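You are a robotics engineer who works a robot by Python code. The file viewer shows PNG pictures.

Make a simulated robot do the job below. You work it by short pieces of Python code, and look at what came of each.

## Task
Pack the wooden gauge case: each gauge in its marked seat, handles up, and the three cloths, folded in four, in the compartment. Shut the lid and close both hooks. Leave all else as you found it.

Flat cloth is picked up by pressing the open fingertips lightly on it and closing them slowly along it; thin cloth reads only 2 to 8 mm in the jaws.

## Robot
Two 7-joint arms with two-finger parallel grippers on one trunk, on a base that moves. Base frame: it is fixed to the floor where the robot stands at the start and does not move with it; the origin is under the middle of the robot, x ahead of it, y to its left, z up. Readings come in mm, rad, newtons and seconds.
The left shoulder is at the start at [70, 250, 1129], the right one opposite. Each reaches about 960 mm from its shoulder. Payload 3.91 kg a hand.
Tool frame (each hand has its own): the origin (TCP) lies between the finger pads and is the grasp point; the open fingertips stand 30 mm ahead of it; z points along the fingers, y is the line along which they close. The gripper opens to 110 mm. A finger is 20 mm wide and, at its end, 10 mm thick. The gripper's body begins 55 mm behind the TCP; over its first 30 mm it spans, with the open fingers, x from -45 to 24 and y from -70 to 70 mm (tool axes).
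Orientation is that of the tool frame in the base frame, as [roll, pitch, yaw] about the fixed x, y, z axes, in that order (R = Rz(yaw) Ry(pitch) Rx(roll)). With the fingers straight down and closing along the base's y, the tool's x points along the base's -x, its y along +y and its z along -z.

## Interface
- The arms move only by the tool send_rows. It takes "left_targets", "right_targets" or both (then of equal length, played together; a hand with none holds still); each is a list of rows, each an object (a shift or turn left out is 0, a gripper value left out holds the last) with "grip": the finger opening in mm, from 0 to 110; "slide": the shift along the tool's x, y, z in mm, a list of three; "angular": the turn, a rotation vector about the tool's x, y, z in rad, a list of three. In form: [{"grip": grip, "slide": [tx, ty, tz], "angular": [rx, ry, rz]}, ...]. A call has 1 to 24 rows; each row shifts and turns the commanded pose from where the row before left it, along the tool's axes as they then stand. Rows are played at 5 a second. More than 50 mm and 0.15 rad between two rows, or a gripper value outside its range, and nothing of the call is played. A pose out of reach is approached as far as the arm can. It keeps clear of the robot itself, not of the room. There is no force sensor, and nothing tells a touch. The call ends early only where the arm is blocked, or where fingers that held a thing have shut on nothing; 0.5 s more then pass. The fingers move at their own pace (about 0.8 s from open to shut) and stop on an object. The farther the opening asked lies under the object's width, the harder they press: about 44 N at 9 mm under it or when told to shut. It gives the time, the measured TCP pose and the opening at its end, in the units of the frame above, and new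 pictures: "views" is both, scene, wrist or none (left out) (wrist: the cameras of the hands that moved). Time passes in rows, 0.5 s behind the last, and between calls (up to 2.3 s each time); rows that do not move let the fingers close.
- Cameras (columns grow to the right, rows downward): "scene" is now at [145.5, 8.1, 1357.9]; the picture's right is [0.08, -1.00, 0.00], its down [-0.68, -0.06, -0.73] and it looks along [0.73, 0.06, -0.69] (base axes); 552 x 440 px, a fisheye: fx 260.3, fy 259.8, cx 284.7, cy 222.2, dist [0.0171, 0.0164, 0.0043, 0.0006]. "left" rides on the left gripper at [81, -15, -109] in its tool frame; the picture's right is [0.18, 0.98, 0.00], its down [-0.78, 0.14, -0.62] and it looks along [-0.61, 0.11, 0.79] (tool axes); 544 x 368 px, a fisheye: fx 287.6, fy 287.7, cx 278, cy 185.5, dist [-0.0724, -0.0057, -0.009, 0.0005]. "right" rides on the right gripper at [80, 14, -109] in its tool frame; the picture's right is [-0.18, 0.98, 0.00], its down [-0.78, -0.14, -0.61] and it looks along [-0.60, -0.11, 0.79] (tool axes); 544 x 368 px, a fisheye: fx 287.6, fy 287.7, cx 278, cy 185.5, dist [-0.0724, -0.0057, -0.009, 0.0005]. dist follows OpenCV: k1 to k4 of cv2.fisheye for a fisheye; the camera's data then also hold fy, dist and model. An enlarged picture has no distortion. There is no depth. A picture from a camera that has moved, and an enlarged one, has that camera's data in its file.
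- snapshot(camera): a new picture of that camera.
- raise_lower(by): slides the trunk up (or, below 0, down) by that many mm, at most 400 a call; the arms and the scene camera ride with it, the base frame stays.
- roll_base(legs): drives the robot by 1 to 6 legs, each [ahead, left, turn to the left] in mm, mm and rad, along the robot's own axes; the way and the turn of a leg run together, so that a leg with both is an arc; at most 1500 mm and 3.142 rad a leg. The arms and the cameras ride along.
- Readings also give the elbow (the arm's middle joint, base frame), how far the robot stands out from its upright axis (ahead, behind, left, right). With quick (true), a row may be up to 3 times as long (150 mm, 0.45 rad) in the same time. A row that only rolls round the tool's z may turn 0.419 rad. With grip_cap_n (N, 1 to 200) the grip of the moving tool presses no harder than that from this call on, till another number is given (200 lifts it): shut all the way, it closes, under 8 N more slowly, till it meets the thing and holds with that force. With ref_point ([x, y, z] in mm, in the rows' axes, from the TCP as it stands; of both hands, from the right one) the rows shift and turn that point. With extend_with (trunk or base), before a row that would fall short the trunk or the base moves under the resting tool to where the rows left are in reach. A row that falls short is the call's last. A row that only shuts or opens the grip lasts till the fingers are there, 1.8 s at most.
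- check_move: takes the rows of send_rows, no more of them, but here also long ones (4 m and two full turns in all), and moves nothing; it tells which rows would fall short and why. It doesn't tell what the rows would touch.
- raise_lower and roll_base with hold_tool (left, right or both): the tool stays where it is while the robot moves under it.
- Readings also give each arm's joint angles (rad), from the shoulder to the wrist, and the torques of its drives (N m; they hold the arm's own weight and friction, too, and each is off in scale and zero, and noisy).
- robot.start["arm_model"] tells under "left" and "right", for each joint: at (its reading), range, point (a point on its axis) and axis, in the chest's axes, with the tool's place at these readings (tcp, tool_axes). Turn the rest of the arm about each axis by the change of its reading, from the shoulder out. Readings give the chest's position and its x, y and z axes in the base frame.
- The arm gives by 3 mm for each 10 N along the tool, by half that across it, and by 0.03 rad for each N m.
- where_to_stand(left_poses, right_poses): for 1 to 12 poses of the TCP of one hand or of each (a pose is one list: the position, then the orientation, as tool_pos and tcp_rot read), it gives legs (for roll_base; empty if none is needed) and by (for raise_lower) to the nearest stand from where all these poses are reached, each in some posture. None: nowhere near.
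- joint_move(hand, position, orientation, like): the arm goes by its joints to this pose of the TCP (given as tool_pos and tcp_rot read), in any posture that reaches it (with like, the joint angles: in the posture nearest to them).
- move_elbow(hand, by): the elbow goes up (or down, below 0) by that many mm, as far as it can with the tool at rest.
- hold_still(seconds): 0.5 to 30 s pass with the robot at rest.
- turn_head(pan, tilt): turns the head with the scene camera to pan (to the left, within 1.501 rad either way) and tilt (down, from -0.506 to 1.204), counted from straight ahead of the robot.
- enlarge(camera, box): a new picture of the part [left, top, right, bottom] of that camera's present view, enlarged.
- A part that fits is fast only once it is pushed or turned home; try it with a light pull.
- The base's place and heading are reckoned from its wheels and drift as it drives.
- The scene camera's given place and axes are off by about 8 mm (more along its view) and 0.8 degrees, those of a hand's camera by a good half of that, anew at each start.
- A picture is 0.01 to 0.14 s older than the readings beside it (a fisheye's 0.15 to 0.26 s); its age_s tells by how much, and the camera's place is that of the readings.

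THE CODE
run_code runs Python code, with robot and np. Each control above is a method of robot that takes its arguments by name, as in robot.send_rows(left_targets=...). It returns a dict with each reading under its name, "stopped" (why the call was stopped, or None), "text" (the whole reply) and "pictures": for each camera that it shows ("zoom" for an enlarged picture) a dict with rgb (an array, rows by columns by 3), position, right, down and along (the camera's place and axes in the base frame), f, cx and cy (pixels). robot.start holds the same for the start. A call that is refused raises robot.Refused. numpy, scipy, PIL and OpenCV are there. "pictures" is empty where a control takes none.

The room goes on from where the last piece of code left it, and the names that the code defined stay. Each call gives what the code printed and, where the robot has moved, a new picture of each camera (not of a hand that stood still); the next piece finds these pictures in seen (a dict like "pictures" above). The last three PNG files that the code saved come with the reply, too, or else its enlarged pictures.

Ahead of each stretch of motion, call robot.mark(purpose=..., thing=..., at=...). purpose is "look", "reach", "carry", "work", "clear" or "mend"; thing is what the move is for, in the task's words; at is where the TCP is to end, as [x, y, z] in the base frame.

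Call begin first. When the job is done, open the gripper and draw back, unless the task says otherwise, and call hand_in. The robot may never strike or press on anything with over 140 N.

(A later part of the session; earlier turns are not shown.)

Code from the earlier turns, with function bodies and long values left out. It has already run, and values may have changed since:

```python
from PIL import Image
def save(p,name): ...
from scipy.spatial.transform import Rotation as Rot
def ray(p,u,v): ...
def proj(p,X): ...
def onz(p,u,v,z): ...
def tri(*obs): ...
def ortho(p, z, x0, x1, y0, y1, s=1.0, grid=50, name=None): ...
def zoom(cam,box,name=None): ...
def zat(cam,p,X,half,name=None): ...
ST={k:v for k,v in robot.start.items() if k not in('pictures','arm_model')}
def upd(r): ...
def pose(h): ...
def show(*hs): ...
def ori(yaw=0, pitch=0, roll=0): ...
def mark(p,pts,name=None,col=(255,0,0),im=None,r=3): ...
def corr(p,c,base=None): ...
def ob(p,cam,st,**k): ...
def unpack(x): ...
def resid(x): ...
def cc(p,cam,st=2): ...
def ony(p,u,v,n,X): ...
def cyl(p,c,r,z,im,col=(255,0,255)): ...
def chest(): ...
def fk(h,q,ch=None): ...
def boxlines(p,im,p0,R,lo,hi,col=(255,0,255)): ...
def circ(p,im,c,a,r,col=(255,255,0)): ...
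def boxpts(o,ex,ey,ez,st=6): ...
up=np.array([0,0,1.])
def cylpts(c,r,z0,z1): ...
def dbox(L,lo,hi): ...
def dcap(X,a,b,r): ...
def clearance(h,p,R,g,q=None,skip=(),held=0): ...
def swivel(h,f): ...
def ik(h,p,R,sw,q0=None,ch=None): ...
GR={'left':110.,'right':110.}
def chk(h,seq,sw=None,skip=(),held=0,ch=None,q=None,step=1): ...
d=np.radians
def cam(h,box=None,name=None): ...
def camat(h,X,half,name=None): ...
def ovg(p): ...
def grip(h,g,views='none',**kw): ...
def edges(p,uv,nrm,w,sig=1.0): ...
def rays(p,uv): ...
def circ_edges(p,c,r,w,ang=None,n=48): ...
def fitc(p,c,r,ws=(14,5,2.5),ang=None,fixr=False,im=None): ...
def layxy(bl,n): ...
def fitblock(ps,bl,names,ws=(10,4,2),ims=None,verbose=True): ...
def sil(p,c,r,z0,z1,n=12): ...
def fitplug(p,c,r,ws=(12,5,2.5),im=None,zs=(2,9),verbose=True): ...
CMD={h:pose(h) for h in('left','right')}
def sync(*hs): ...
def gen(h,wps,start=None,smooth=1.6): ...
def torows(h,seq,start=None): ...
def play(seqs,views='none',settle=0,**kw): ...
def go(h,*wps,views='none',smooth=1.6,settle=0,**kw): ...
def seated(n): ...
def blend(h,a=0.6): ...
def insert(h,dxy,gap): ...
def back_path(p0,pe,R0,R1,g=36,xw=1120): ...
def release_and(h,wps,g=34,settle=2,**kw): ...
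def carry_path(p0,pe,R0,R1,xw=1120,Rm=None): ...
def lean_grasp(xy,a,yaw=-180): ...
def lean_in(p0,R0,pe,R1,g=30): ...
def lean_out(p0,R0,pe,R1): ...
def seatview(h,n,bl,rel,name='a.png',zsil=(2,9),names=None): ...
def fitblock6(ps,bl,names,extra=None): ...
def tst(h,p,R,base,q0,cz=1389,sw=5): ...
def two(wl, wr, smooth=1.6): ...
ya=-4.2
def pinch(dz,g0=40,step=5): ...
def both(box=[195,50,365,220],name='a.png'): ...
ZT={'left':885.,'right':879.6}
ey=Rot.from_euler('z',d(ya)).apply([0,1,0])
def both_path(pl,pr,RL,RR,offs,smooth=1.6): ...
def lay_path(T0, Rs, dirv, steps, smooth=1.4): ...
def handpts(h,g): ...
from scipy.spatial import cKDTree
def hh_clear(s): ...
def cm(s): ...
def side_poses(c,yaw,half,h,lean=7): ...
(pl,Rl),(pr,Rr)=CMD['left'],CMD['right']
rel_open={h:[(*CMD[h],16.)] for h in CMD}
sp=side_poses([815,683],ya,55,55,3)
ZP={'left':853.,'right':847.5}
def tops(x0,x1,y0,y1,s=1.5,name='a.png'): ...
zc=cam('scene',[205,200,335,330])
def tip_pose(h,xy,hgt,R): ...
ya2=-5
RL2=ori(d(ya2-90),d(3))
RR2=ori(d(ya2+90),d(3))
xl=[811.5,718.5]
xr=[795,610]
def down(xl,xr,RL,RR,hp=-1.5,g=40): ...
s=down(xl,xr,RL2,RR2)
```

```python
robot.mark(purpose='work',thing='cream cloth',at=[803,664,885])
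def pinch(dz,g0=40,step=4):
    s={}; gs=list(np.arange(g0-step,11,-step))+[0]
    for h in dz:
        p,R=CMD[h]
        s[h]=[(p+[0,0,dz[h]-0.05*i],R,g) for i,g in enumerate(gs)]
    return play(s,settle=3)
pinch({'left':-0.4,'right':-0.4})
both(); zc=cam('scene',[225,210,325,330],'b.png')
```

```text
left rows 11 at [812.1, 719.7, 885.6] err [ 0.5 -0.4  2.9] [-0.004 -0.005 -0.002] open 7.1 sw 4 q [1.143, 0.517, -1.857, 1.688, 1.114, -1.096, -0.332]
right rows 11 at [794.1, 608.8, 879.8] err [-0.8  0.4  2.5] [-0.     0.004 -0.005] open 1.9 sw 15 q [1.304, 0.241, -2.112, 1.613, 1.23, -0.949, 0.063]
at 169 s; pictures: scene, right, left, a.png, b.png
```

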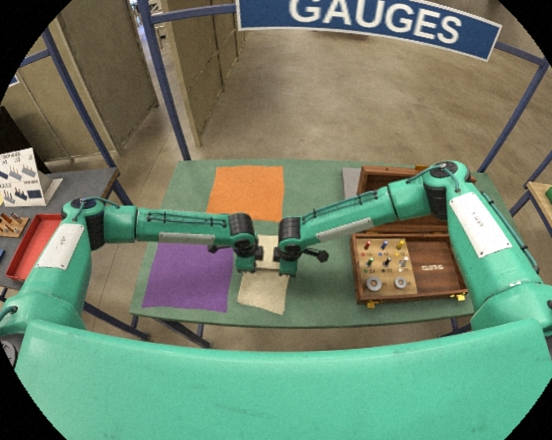

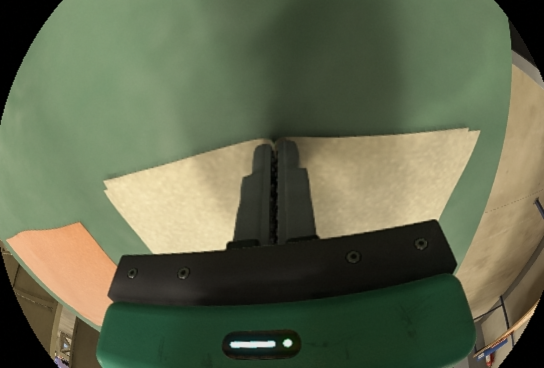

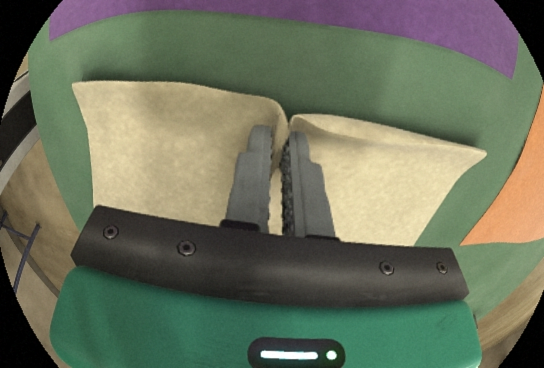

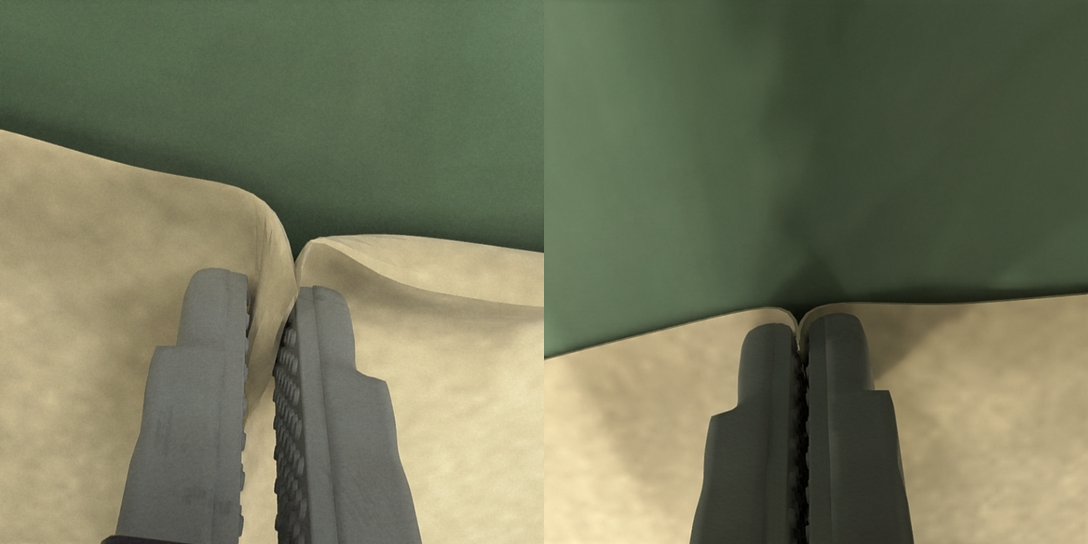

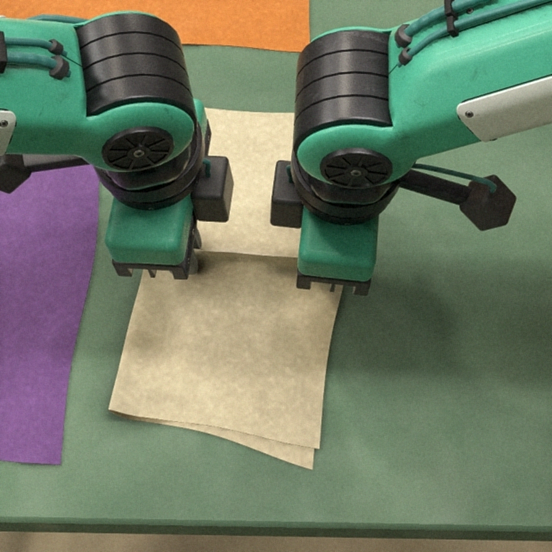

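```python
a=cam('right',[230,105,320,195],'a.png'); b=cam('right',[85,140,175,230]); c=cam('right',[400,100,490,190]); Image.fromarray(np.hstack([b['rgb'],c['rgb']])).save('b.png')
im=Image.fromarray(a['rgb'][130:330,170:370]).resize((900,900),Image.BICUBIC); im.save('c.png')
```

```text
at 169 s; pictures: a.png, b.png, c.png
```

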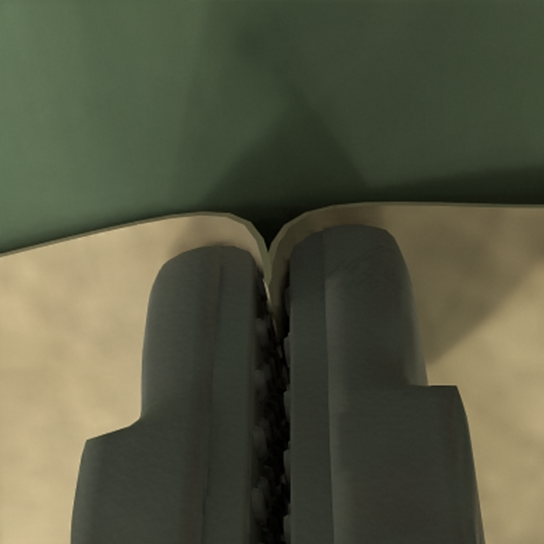

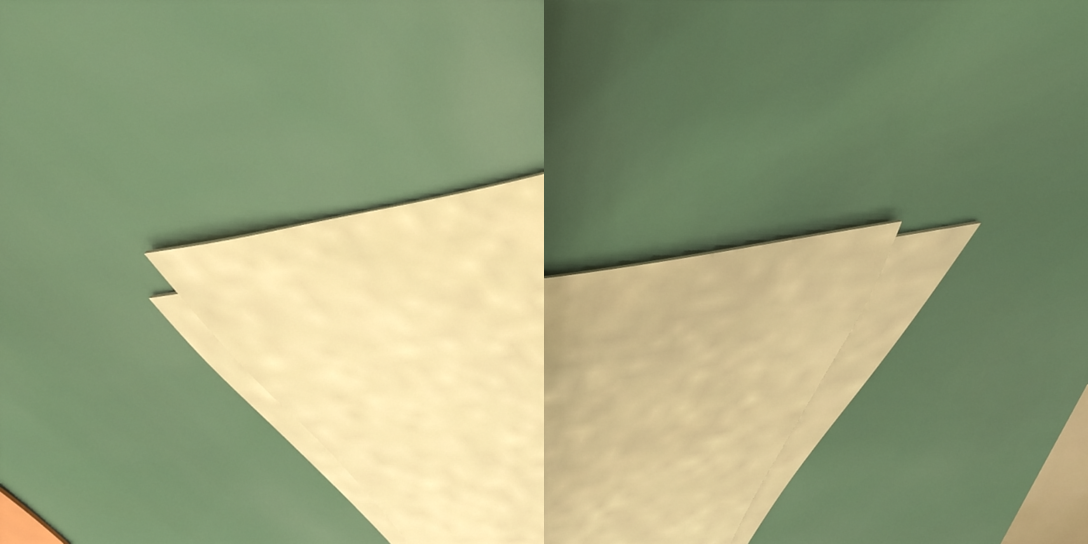

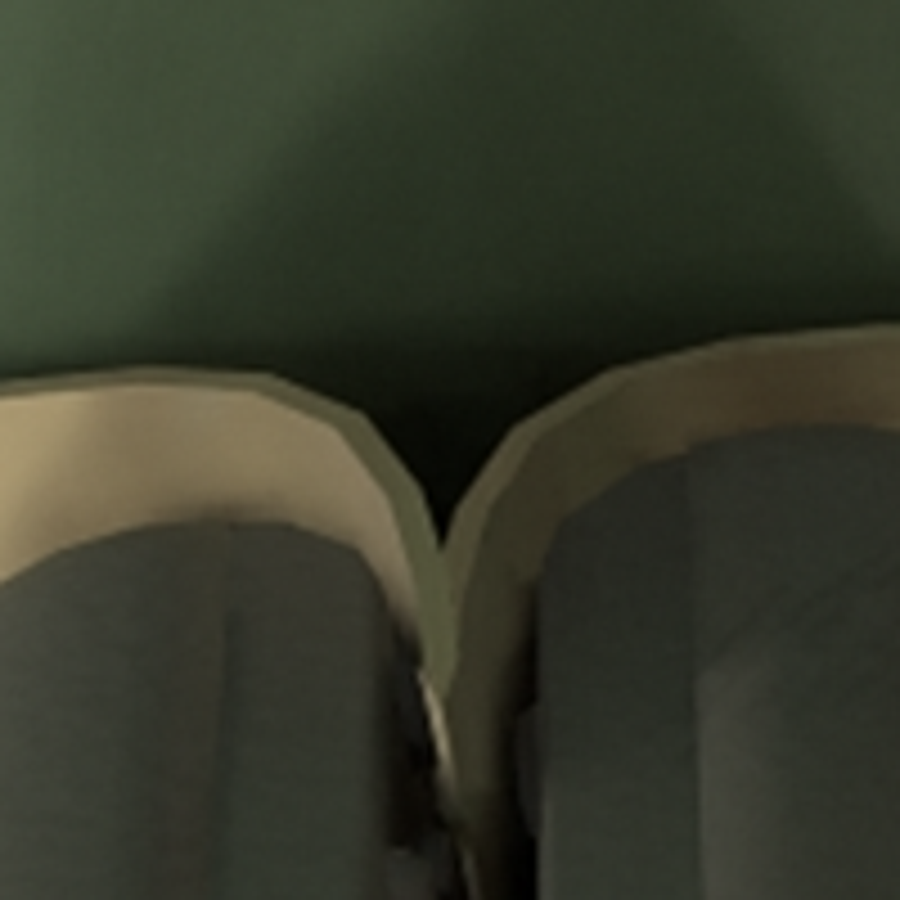

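```python
T0={h:np.r_[CMD[h][0][:2],ZT[h]] for h in CMD}; Rs={h:CMD[h][1] for h in CMD}
ex=Rot.from_euler('z',d(ya2)).apply([1,0,0])
s=lay_path(T0,Rs,-ex,[(0,50,0,0.3)],1.0)
play(s,settle=3)
both([170,20,390,220]); zc=cam('scene',[225,210,325,330],'b.png')
```

```text
left rows 8 at [811.0, 720.5, 935.0] err [-0.6  0.4  0. ] [-0.002 -0.003 -0.001] open 6.1 sw 4 q [1.22, 0.552, -1.84, 1.791, 1.166, -1.162, -0.302]
right rows 8 at [795.2, 608.0, 930.1] err [ 0.3 -0.4  0.5] [-0.002  0.006 -0.005] open 1.9 sw 16 q [1.393, 0.271, -2.086, 1.716, 1.281, -1.002, 0.086]
at 170 s; pictures: scene, right, left, a.png, b.png
```

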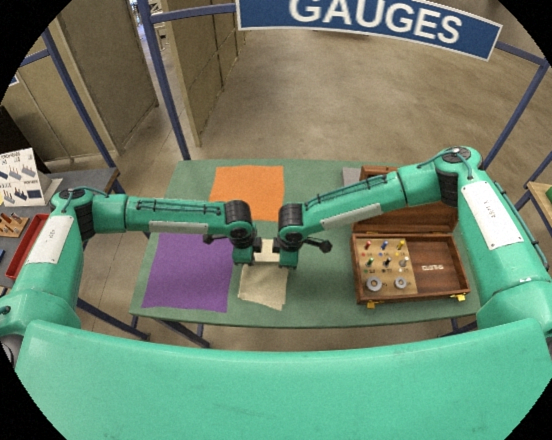

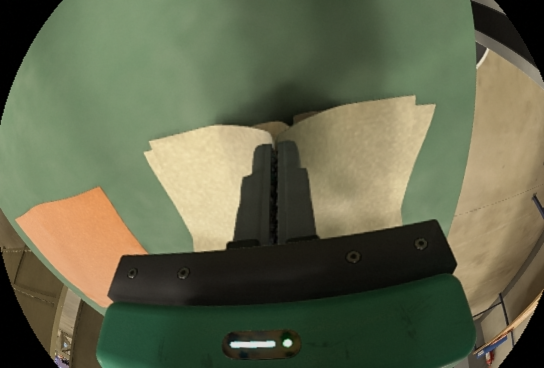

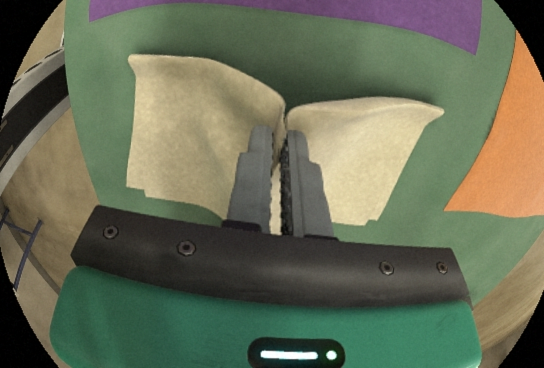

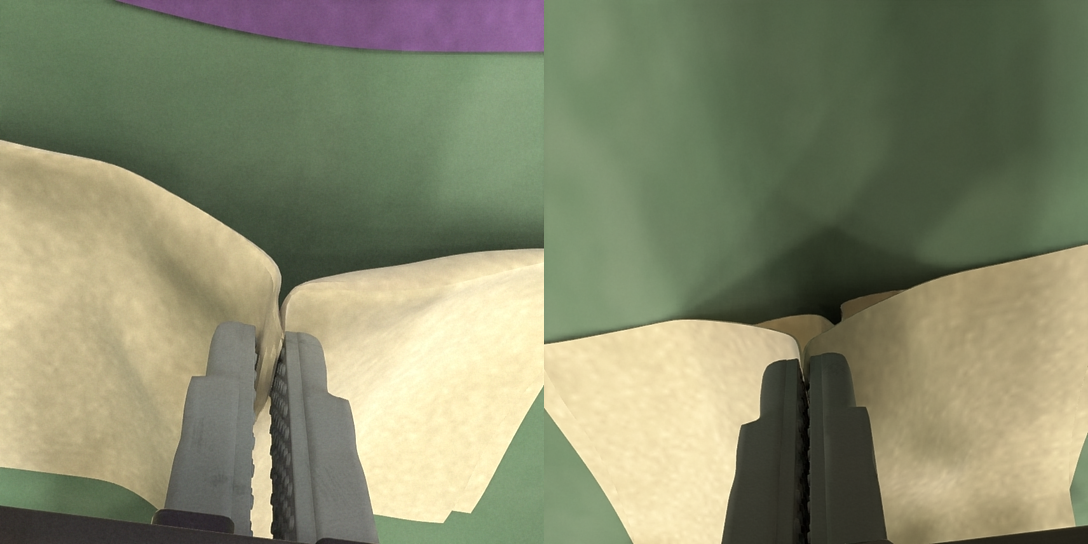

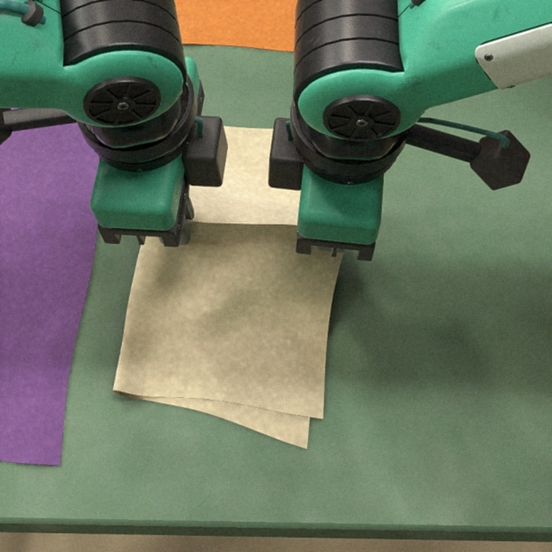

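```python
pr_=cam('right'); z=849
for nm,uv in dict(botnear=(436,104),botfar=(145,152),topnear=(415,96),topfar=(149,141)).items(): print(nm,onz(pr_,*uv,z))
b=cam('right',[230,85,320,175],'a.png'); print(pose('right')[0])
for uv in[(130,230),(270,215),(310,215),(385,165),(500,150)]: print(uv,onz(b,*uv,z))
```

```text
botnear [666.583 627.315 849.   ]
botfar [908.759 605.808 849.   ]
topnear [686.847 617.031 849.   ]
topfar [899.353 597.541 849.   ]
[795.2 608.  930.1]
(130, 230) [814.578 608.022 849.   ]
(270, 215) [797.026 611.021 849.   ]
(310, 215) [792.193 612.445 849.   ]
(385, 165) [781.54  608.523 849.   ]
(500, 150) [767.502 610.581 849.   ]
at 170 s; pictures: a.png
```

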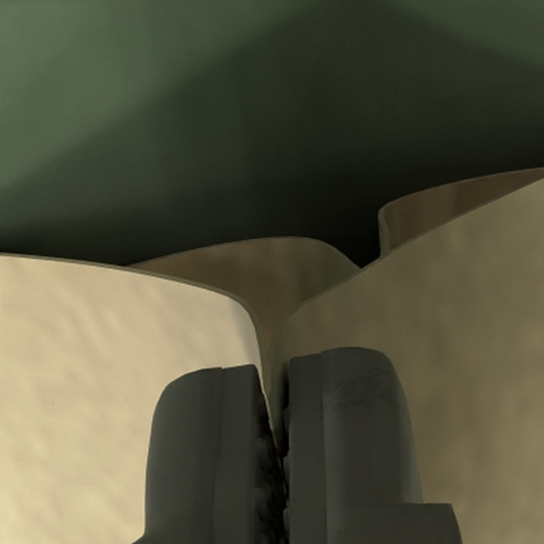

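```python
robot.mark(purpose='mend',thing='cream cloth',at=[791,622,884])
RL3=ori(d(ya2-90),d(10))
sl=[(*CMD['left'],0.)]+gen('left',[(tip_pose('left',xl,22,RL3),RL3,0,0.2)],smooth=1.0)
sr=[(*CMD['right'],48.)]+gen('right',[(tip_pose('right',[791,623],22,RR2),RR2,48,0.16)],start=(*CMD['right'],48.),smooth=1.0)
s={'left':sl,'right':sr}; print(hh_clear(s)); cm(s)
play(s,settle=3)
both([170,20,390,220]); zc=cam('scene',[225,210,325,330],'b.png')
```

```text
[30, 29, 29, 29, 28, 28, 28]
every row is in reach
left rows 10 at [811.5, 724.2, 906.9] err [-0.5  0.5  0.4] [ 0.001 -0.006 -0.001] open 6.1 sw 3 q [1.15, 0.593, -1.819, 1.751, 1.169, -1.019, -0.389]
right rows 10 at [790.6, 621.9, 902.1] err [-0.3  0.5  0.5] [-0.001 -0.001 -0.005] open 47.8 sw 15 q [1.337, 0.227, -2.094, 1.655, 1.239, -0.984, 0.103]
at 173 s; pictures: scene, right, left, a.png, b.png
```

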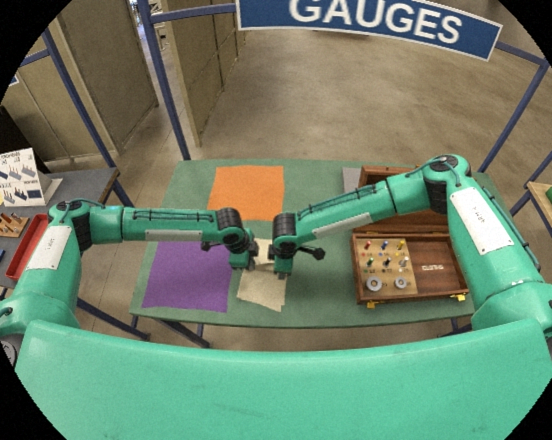

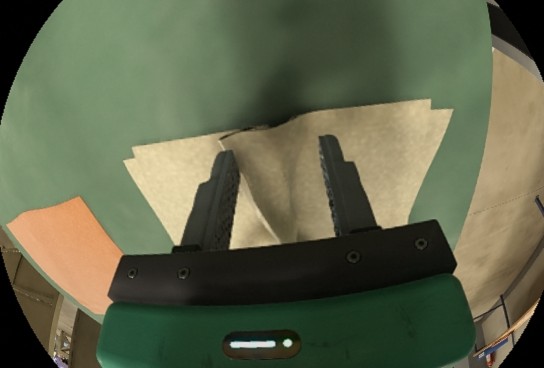

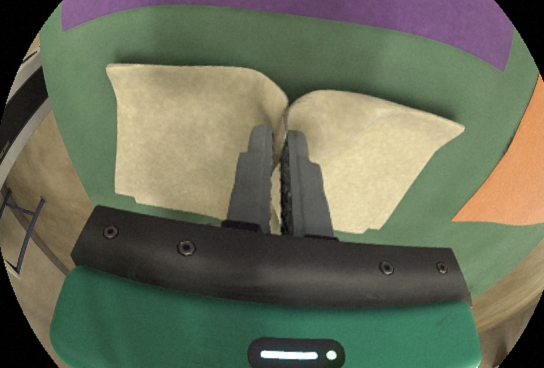

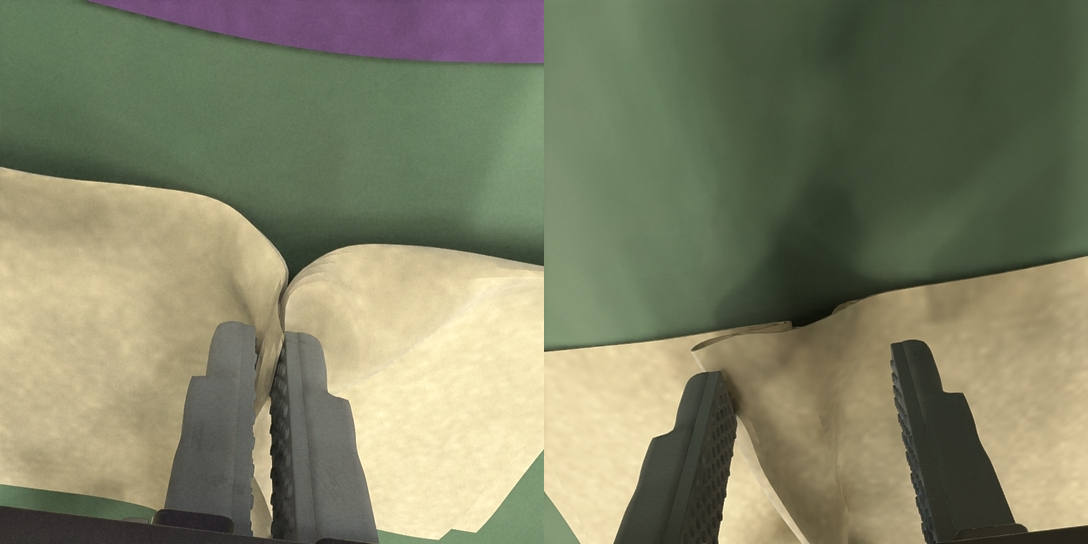

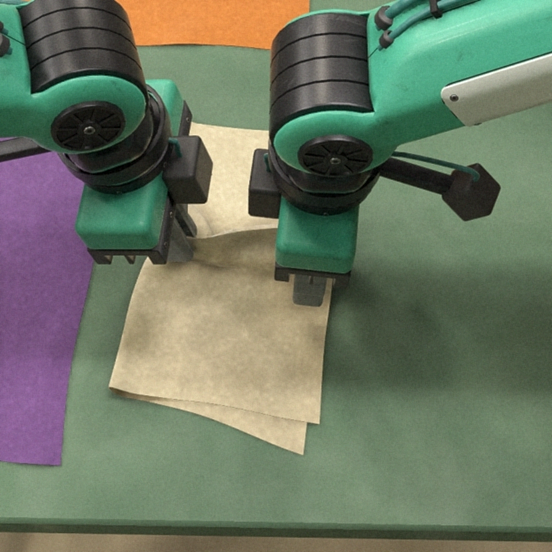

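```python
b=cam('right',[205,90,315,200],'a.png'); zc=cam('scene',[245,235,300,290],'b.png')
for uv in[(75,255),(70,235),(260,185),(330,175),(440,130)]: print(uv,onz(b,*uv,849),onz(b,*uv,865))
pr_=cam('right')
for nm,uv in dict(botnear=(453,109),botfar=(123,161),topnear=(430,99),topfar=(133,147)).items(): print(nm,onz(pr_,*uv,849))
```

```text
(75, 255) [828.919 614.314 849.   ] [822.698 605.797 865.   ]
(70, 235) [828.289 611.226 849.   ] [822.131 603.024 865.   ]
(260, 185) [801.251 611.258 849.   ] [797.846 603.053 865.   ]
(330, 175) [791.969 612.441 849.   ] [789.509 604.115 865.   ]
(440, 130) [776.581 610.25  849.   ] [775.686 602.147 865.   ]
botnear [663.199 630.248 849.   ]
botfar [907.569 606.938 849.   ]
topnear [683.992 619.379 849.   ]
topfar [891.568 599.16  849.   ]
at 173 s; pictures: a.png, b.png
```

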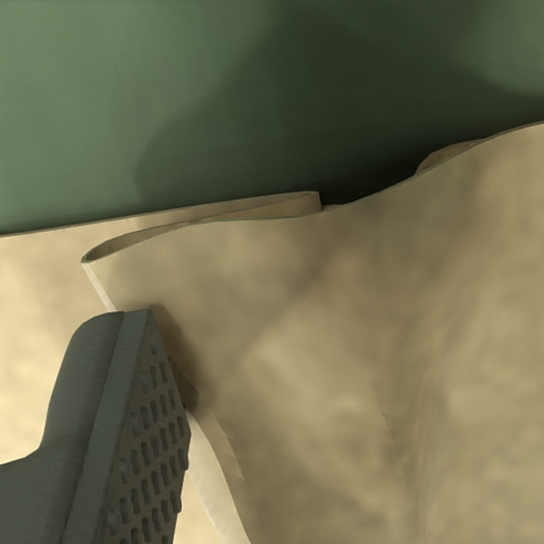

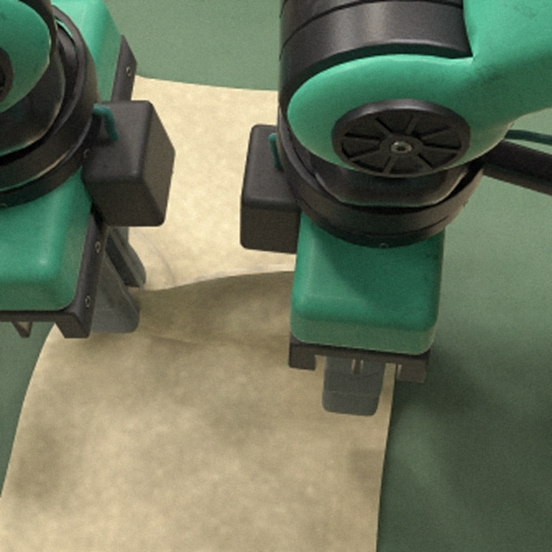

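```python
def rp(x,h,g,y=624): return (tip_pose('right',[x,y],h,RR2),RR2,g)
sr=[rp(793,24,66),rp(794,22,80),rp(794,12,80),rp(794,4,80),rp(794,4,80),rp(793,4,70),rp(792,5,62),rp(791,11,52),rp(790,17,43),rp(789,21,33),rp(788,23,24)]
play({'right':sr},settle=3)
b=cam('right',[205,90,315,200],'a.png'); zc=cam('scene',[245,235,300,290],'b.png')
```

```text
right rows 14 at [787.9, 622.4, 903.6] err [ 0. -0.  1.] [ 0.002  0.005 -0.007] open 24.5 sw 15 q [1.342, 0.227, -2.098, 1.663, 1.248, -0.979, 0.106]
at 176 s; pictures: scene, right, a.png, b.png
```

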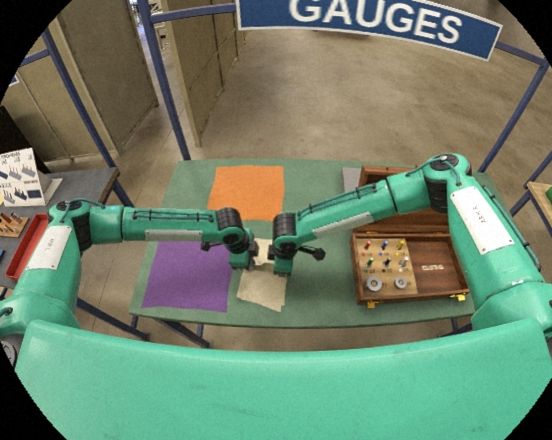

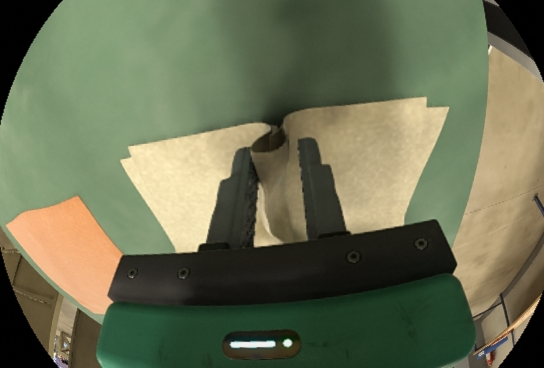

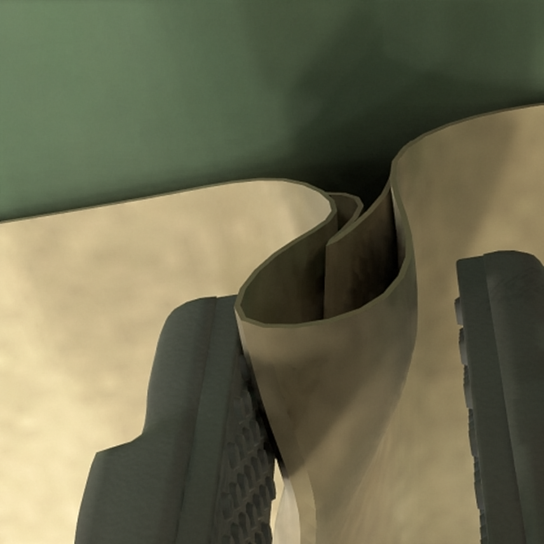

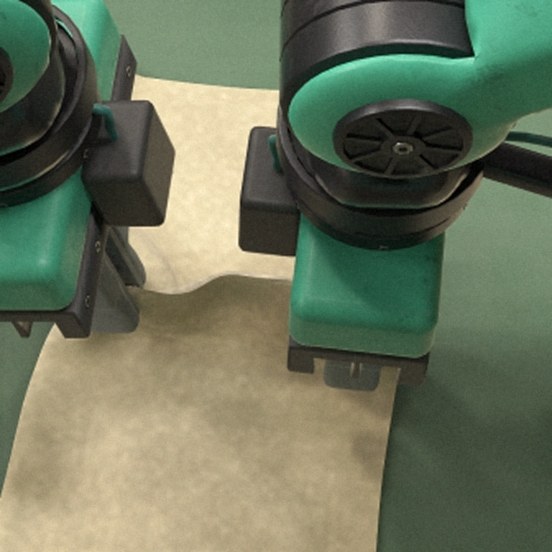

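```python
sr=[rp(788,17,28,626),rp(788,9,28,627),rp(788,3,28,627),rp(788,3,18,627),rp(788,3,0,627)]
print(hh_clear({'left':[(*CMD['left'],0)],'right':sr}))
play({'right':sr},settle=3)
b=cam('right',[205,90,315,200],'a.png')
```

```text
[25, 25, 25, 25, 25]
right rows 8 at [787.2, 626.0, 883.3] err [-0.7  0.6  0.7] [-0.     0.002 -0.007] open 3.9 sw 15 q [1.306, 0.208, -2.107, 1.62, 1.222, -0.963, 0.103]
at 187 s; pictures: scene, right, a.png
```

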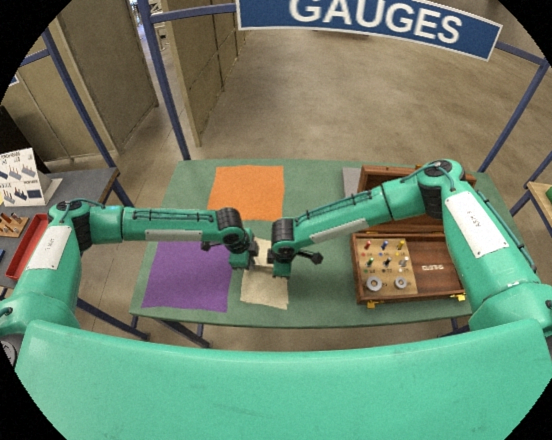

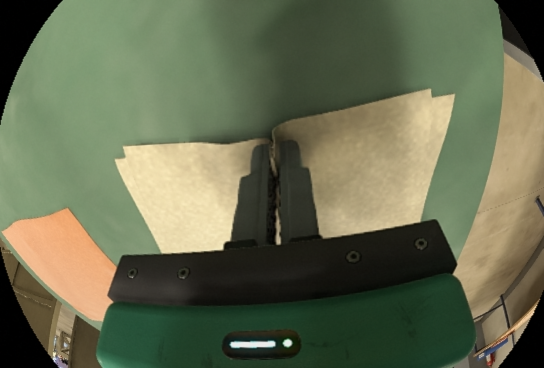

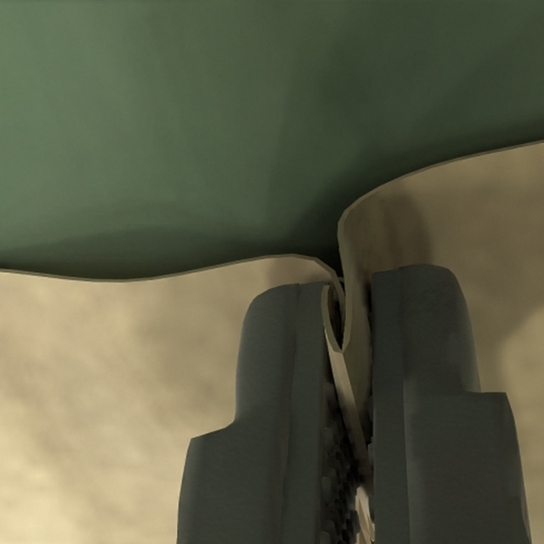

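```python
robot.mark(purpose='carry',thing='cream cloth',at=[740,100,900])
RLc=ori(d(-1.5-90),d(10)); RRc=ori(d(-1.5+90),d(3))
s=two([(tip_pose('left',xl,30,RL3),RL3,0,0.4),(tip_pose('left',[806,720],160,RLc),RLc,0,0.45)],[(tip_pose('right',[789,627],26,RR2),RR2,0,0.4),(tip_pose('right',[796,627],158,RRc),RRc,0,0.45)])
print(hh_clear(s)); play(s,settle=4)
both([170,20,390,220]); zc=cam('scene',[225,190,325,310],'b.png')
```

```text
[25, 24, 24, 24, 24, 24, 24, 24, 24, 25]
left rows 14 at [805.9, 725.9, 1044.1] err [-0.2  0.7 -0.4] [-0.002 -0.005  0.   ] open 6.1 sw 2 q [1.335, 0.684, -1.721, 1.986, 1.314, -1.203, -0.257]
right rows 14 at [795.6, 625.8, 1038.0] err [-0.4  0.4  0.4] [ 0.001  0.002 -0.005] open 3.9 sw 15 q [1.553, 0.286, -1.981, 1.843, 1.431, -1.124, 0.045]
at 191 s; pictures: scene, right, left, a.png, b.png
```

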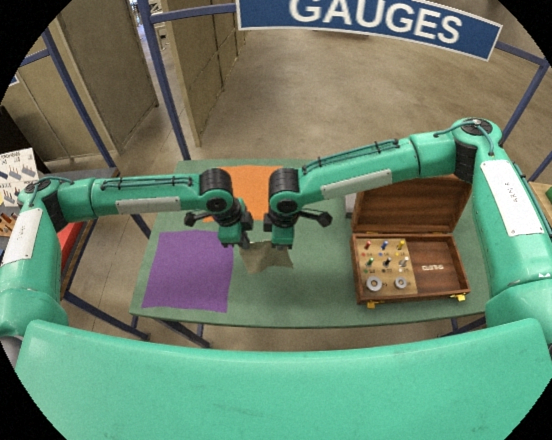

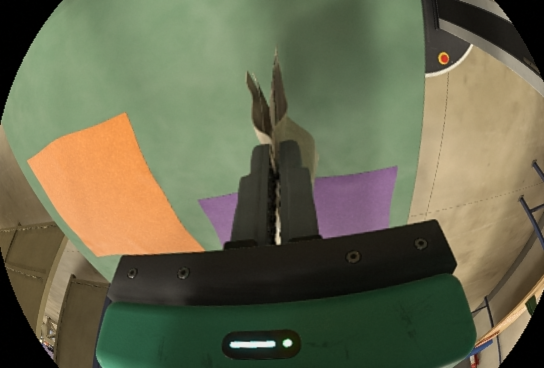

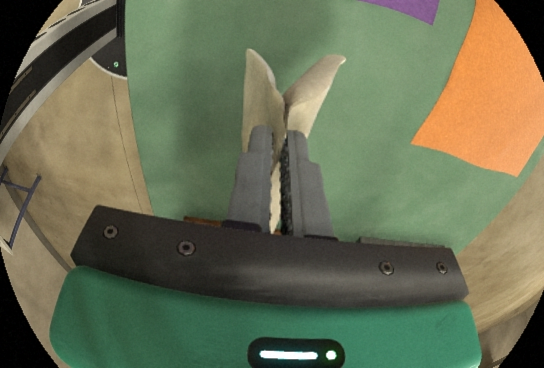

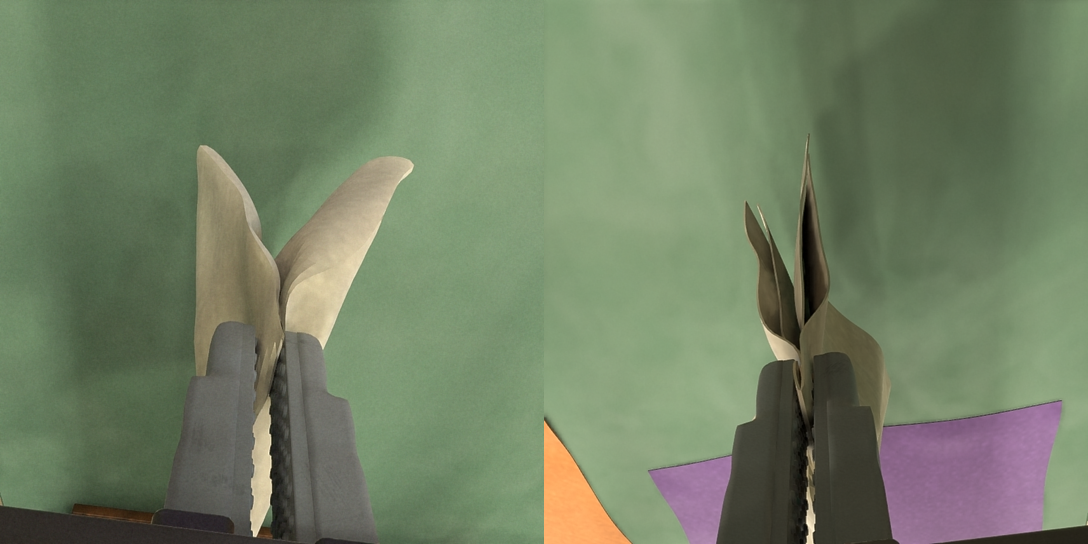

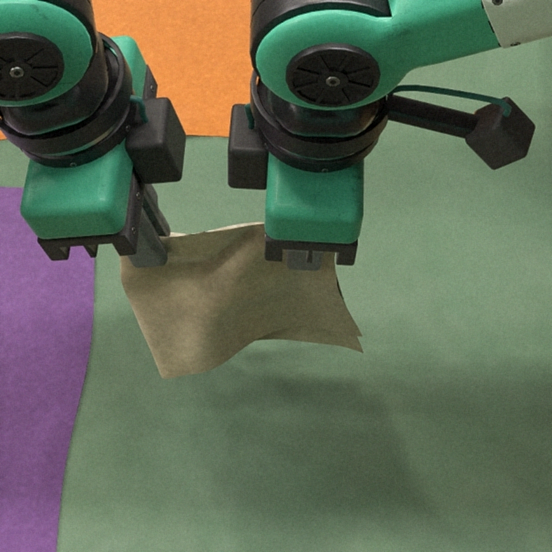

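```python
RLc=ori(d(-1.5-90),d(4))
s=two([(tip_pose('left',[826,723],222,RLc),RLc,0,0.5)],[(tip_pose('right',[817,624],220,RRc),RRc,0,0.5)]); print(hh_clear(s)); play(s)
r=upd(robot.roll_base(legs=[[0,-575,0]])); print(ST['robot x, y, heading']); upd(robot.hold_still(seconds=0.5)); sync(); show()
zc=cam('scene',[200,170,370,340],'a.png')
both([120,0,430,230],'b.png')
tops(640,960,-40,280,1.7,'c.png')
```

```text
[24, 24, 23, 22, 22]
left rows 5 at [825.9, 725.4, 1107.6] err [-0.2  0.3  0.7] [-0.005  0.002  0.003] open 6.0 sw 2 q [1.466, 0.635, -1.689, 1.965, 1.438, -1.365, -0.248]
right rows 5 at [816.5, 623.4, 1100.4] err [-0.5  1.   0.8] [-0.002  0.004 -0.007] open 4.1 sw 15 q [1.648, 0.314, -1.915, 1.843, 1.557, -1.19, -0.024]
[319.3, 35.0, 0.003]
left [825.1, 141.2, 1107.2] [-3.14, 0.073, 1.553] open 6.0 elbow [719.0, 506.9, 1351.8] q [1.466, 0.635, -1.689, 1.967, 1.436, -1.365, -0.248]
right [816.8, 38.9, 1100.3] [3.14, 0.05, -1.597] open 4.1 elbow [773.9, -320.1, 1412.1] q [1.648, 0.314, -1.916, 1.843, 1.555, -1.19, -0.024]
at 197 s; pictures: scene, right, left, a.png, b.png, c.png
```

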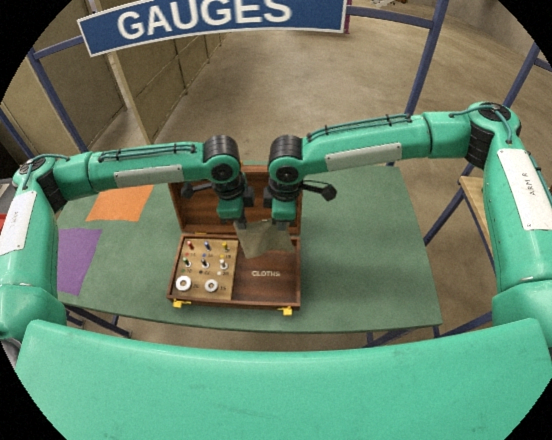

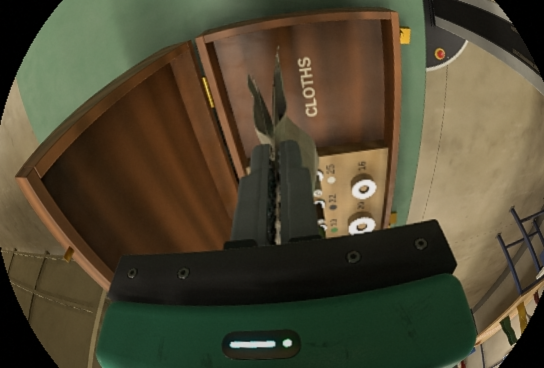

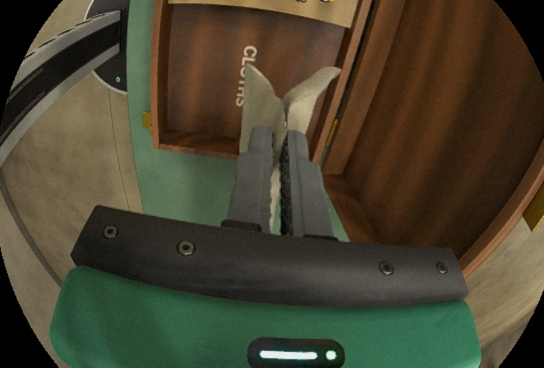

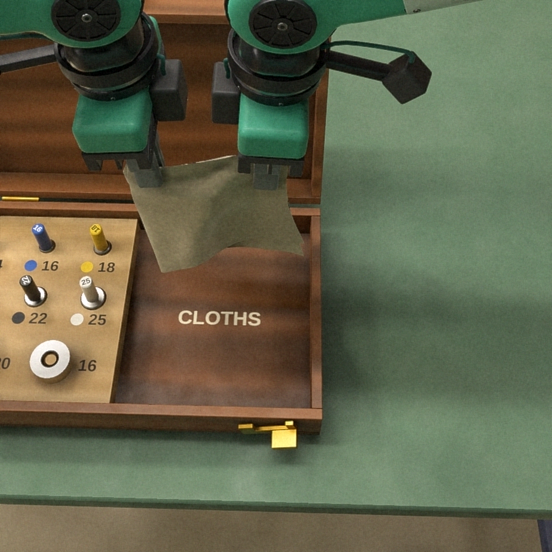

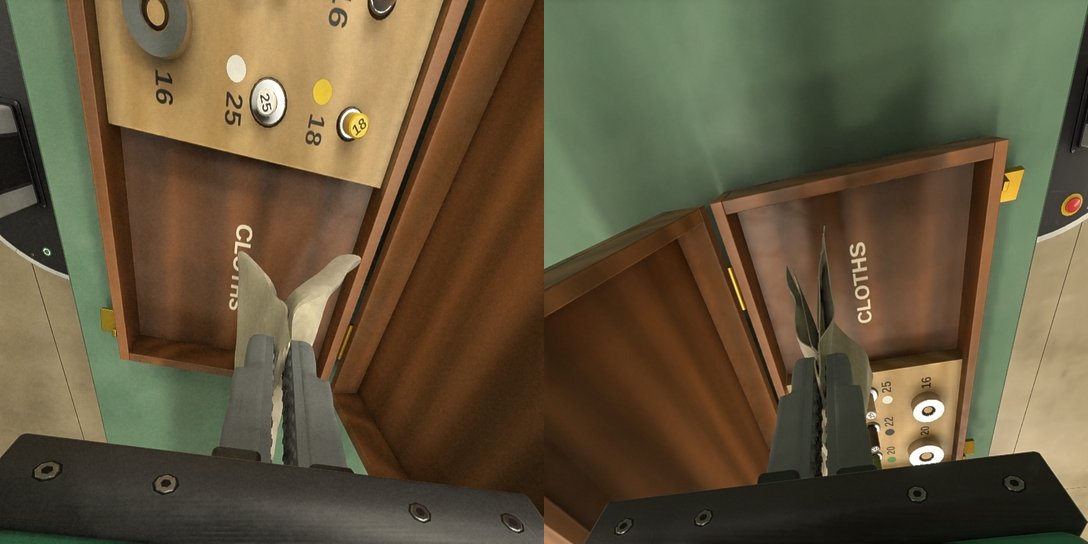

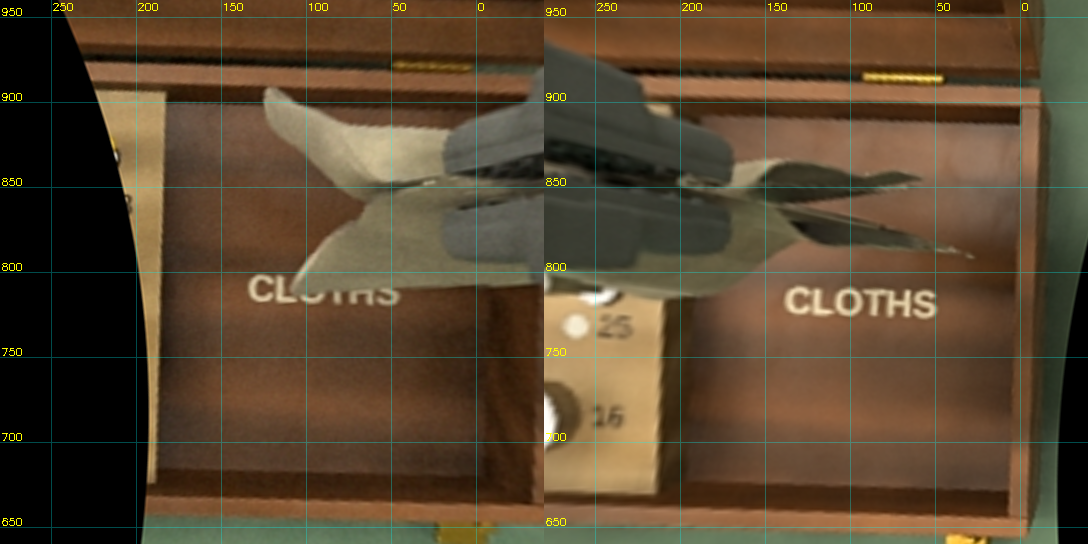

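```python
l_=cam('left'); r_=cam('right')
print('near left',tri((zc,163,272),(l_,246,63)),'near right',tri((zc,303,254),(r_,278,45)))
print('far left',onz(l_,337,68,955),'far right',onz(r_,249,70,965))
bs=fitblock([zc],[863.5,345,886.7,-0.023],['d16','d18','d22','d25'],ws=(20,10,4,2))
for uv in[(111,402),(136,219)]: print('block edge',onz(zc,*uv,886.7))
for uv in[(311,408),(310,214),(322,421),(320,209)]: print('rim',onz(zc,*uv,901))
```

```text
near left (array([795.09 , 141.104, 951.368]), array([0.3, 0.3])) near right (array([807.313,   3.491, 962.713]), array([2.8, 2.8]))
far left [876.847 152.875 955.   ] far right [835.135  17.6   965.   ]
block [853.407 347.904 887.209  -0.028] inliers 0.37 93
block edge [690.709 188.925 886.7  ]
block edge [894.837 186.222 886.7  ]
rim [680.279  -0.704 901.   ]
rim [892.791  -6.117 901.   ]
rim [668.272 -10.485 901.   ]
rim [899.275 -17.307 901.   ]
at 197 s; pictures: none, as the robot has not moved
```

```python
def tipxy(h): return (CMD[h][0]+30*CMD[h][1].apply([0,0,1]))
exc=Rot.from_euler('z',d(-1.5)).apply([1,0,0])
def lay_in_case(dy,floor,steps,xoff=0):
    # steps: x (left told), height over floor, lean, speed
    x0=tipxy('left')[0]; Rs={h:CMD[h][1] for h in CMD}
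    T0={h:np.r_[tipxy(h)[:2]+[0,dy],ZT[h]-30+floor]-30*Rs[h].apply([0,0,1]) for h in CMD}
    return lay_path(T0,Rs,-exc,[(x0-st[0]-xoff,*st[1:]) for st in steps])
s=lay_in_case(14,10,[(880,155,0,0.5),(874,122,0,0.35),(800,62,7,0.4),(728,10,15,0.35)])
for h in s: print(h,min(clearance(h,p,R,8) [0] for p,R,g in s[h]))
cm(s); play(s,settle=3)
zc=cam('scene',[200,200,340,340],'a.png'); both([120,0,430,230],'b.png')
```

```text
left (13.5, 'case', 'fing')
right (6.7, 'case', 'fing')
every row is in reach
left rows 21 at [720.9, 158.2, 904.4] err [0.5 0.3 0.5] [-0.001 -0.001  0.   ] open 6.3 sw 1 q [1.061, 0.667, -1.932, 2.077, 0.565, -1.18, 0.119]
right rows 21 at [712.3, 56.7, 899.8] err [0.2 1.1 1.2] [ 0.006 -0.001  0.001] open 3.7 sw 12 q [1.302, 0.14, -2.196, 1.89, 0.757, -1.145, 0.557]
at 201 s; pictures: scene, right, left, a.png, b.png
```

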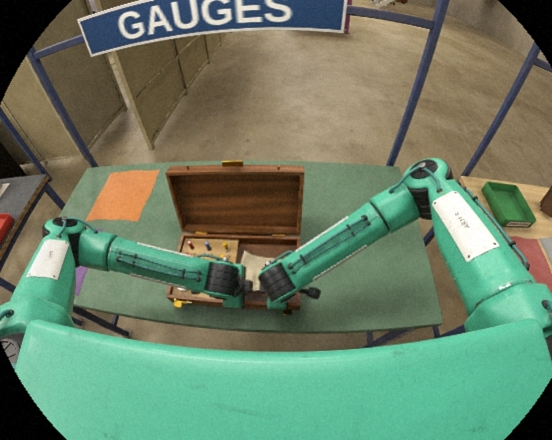

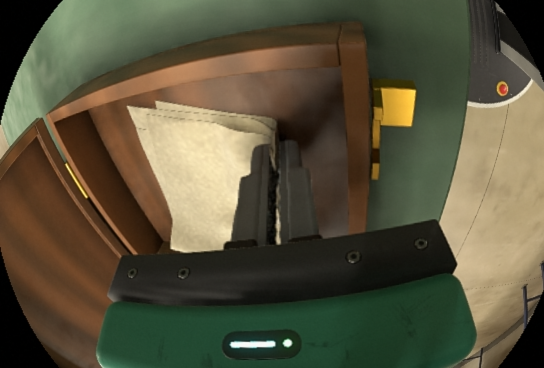

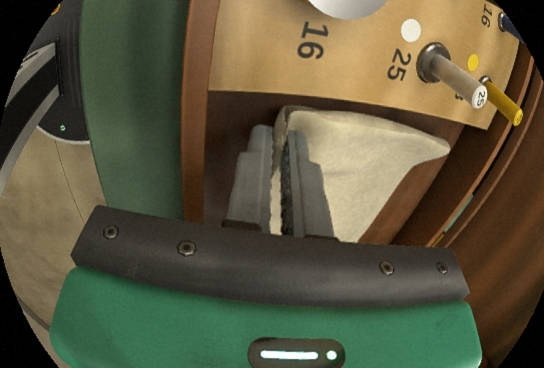

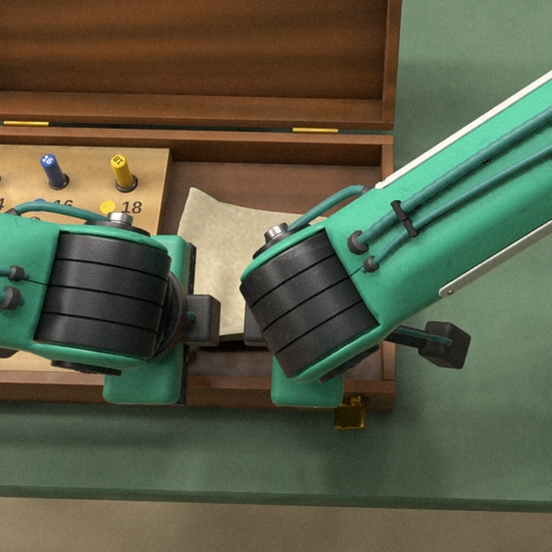

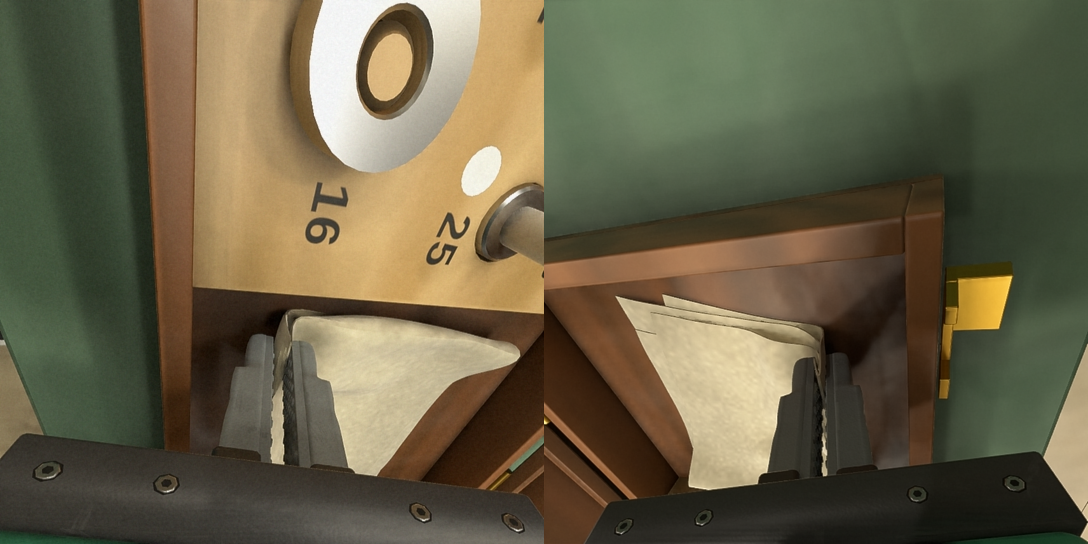

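```python
robot.mark(purpose='clear',thing='cream cloth',at=[690,45,1040])
def let_go(wl,wr,g=14.):
    o={h:[(*CMD[h],g)] for h in CMD}; old=dict(GR); GR.update(left=g,right=g); s=two(wl,wr); GR.update(old)
    return {h:o[h]+s[h] for h in s}
(pl,Rl),(pr,Rr)=CMD['left'],CMD['right']
o1=np.array([-8,0,22.]); o2=np.array([-28,0,48.])
s=let_go([(pl+o1,Rl,None,0.4),(pl+o2,Rl,None,0.5),([730,200,1000],ori(d(-115)),30),([820,190,1040],ori(d(-175)),40)],[(pr+o1,Rr,None,0.4),(pr+o2,Rr,None,0.5),([680,30,1000],ori(d(65)),30),([680,40,1040],ori(d(5)),40)])
print(hh_clear(s))
for h in s: print(h,[clearance(h,p,R,g)[0][0] for p,R,g in s[h]])
cm(s)
```

```text
[20, 20, 20, 21, 27, 41, 56, 69, 76, 76, 78, 80, 78, 74, 70, 67, 66]
left [10.5, 10.0, 13.6, 9.5, 23.1, 37.5, 52.2, 65.6, 64.7, 66.7, 69.4, 70.5, 72.1, 74.6, 60.7, 50.4, 47.2]
right [3.7, 3.2, 6.9, 2.1, 18.5, 34.5, 50.4, 65.0, 74.3, 79.5, 84.6, 89.7, 94.9, 100.0, 105.1, 109.5, 111.0]
every row is in reach
at 201 s; pictures: scene
```

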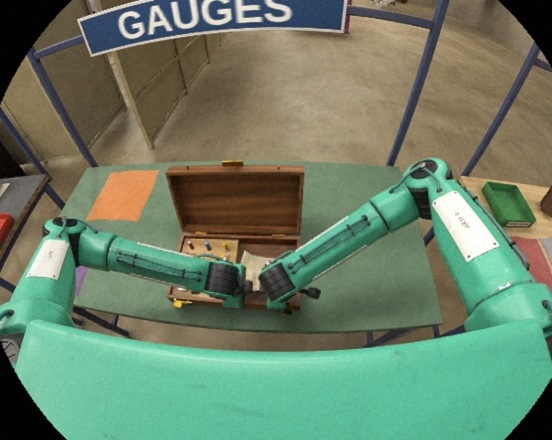

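```python
play(s,settle=2)
zr=cam('right',[200,60,400,240],'a.png'); tops(640,960,-40,280,1.7,'c.png')
```

```text
left rows 19 at [820.3, 190.4, 1039.8] err [ 0.3  0.4 -0.2] [-0.004  0.003  0.002] open 38.6 sw 14 q [1.545, 0.665, -1.972, 1.95, 1.389, -1.19, -1.731]
right rows 19 at [679.8, 40.0, 1040.1] err [-0.2  0.   0.1] [-0.002 -0.     0.001] open 38.4 sw -3 q [1.302, 0.309, -1.787, 2.114, 1.192, -1.457, 1.768]
at 210 s; pictures: scene, right, left, a.png, c.png
```

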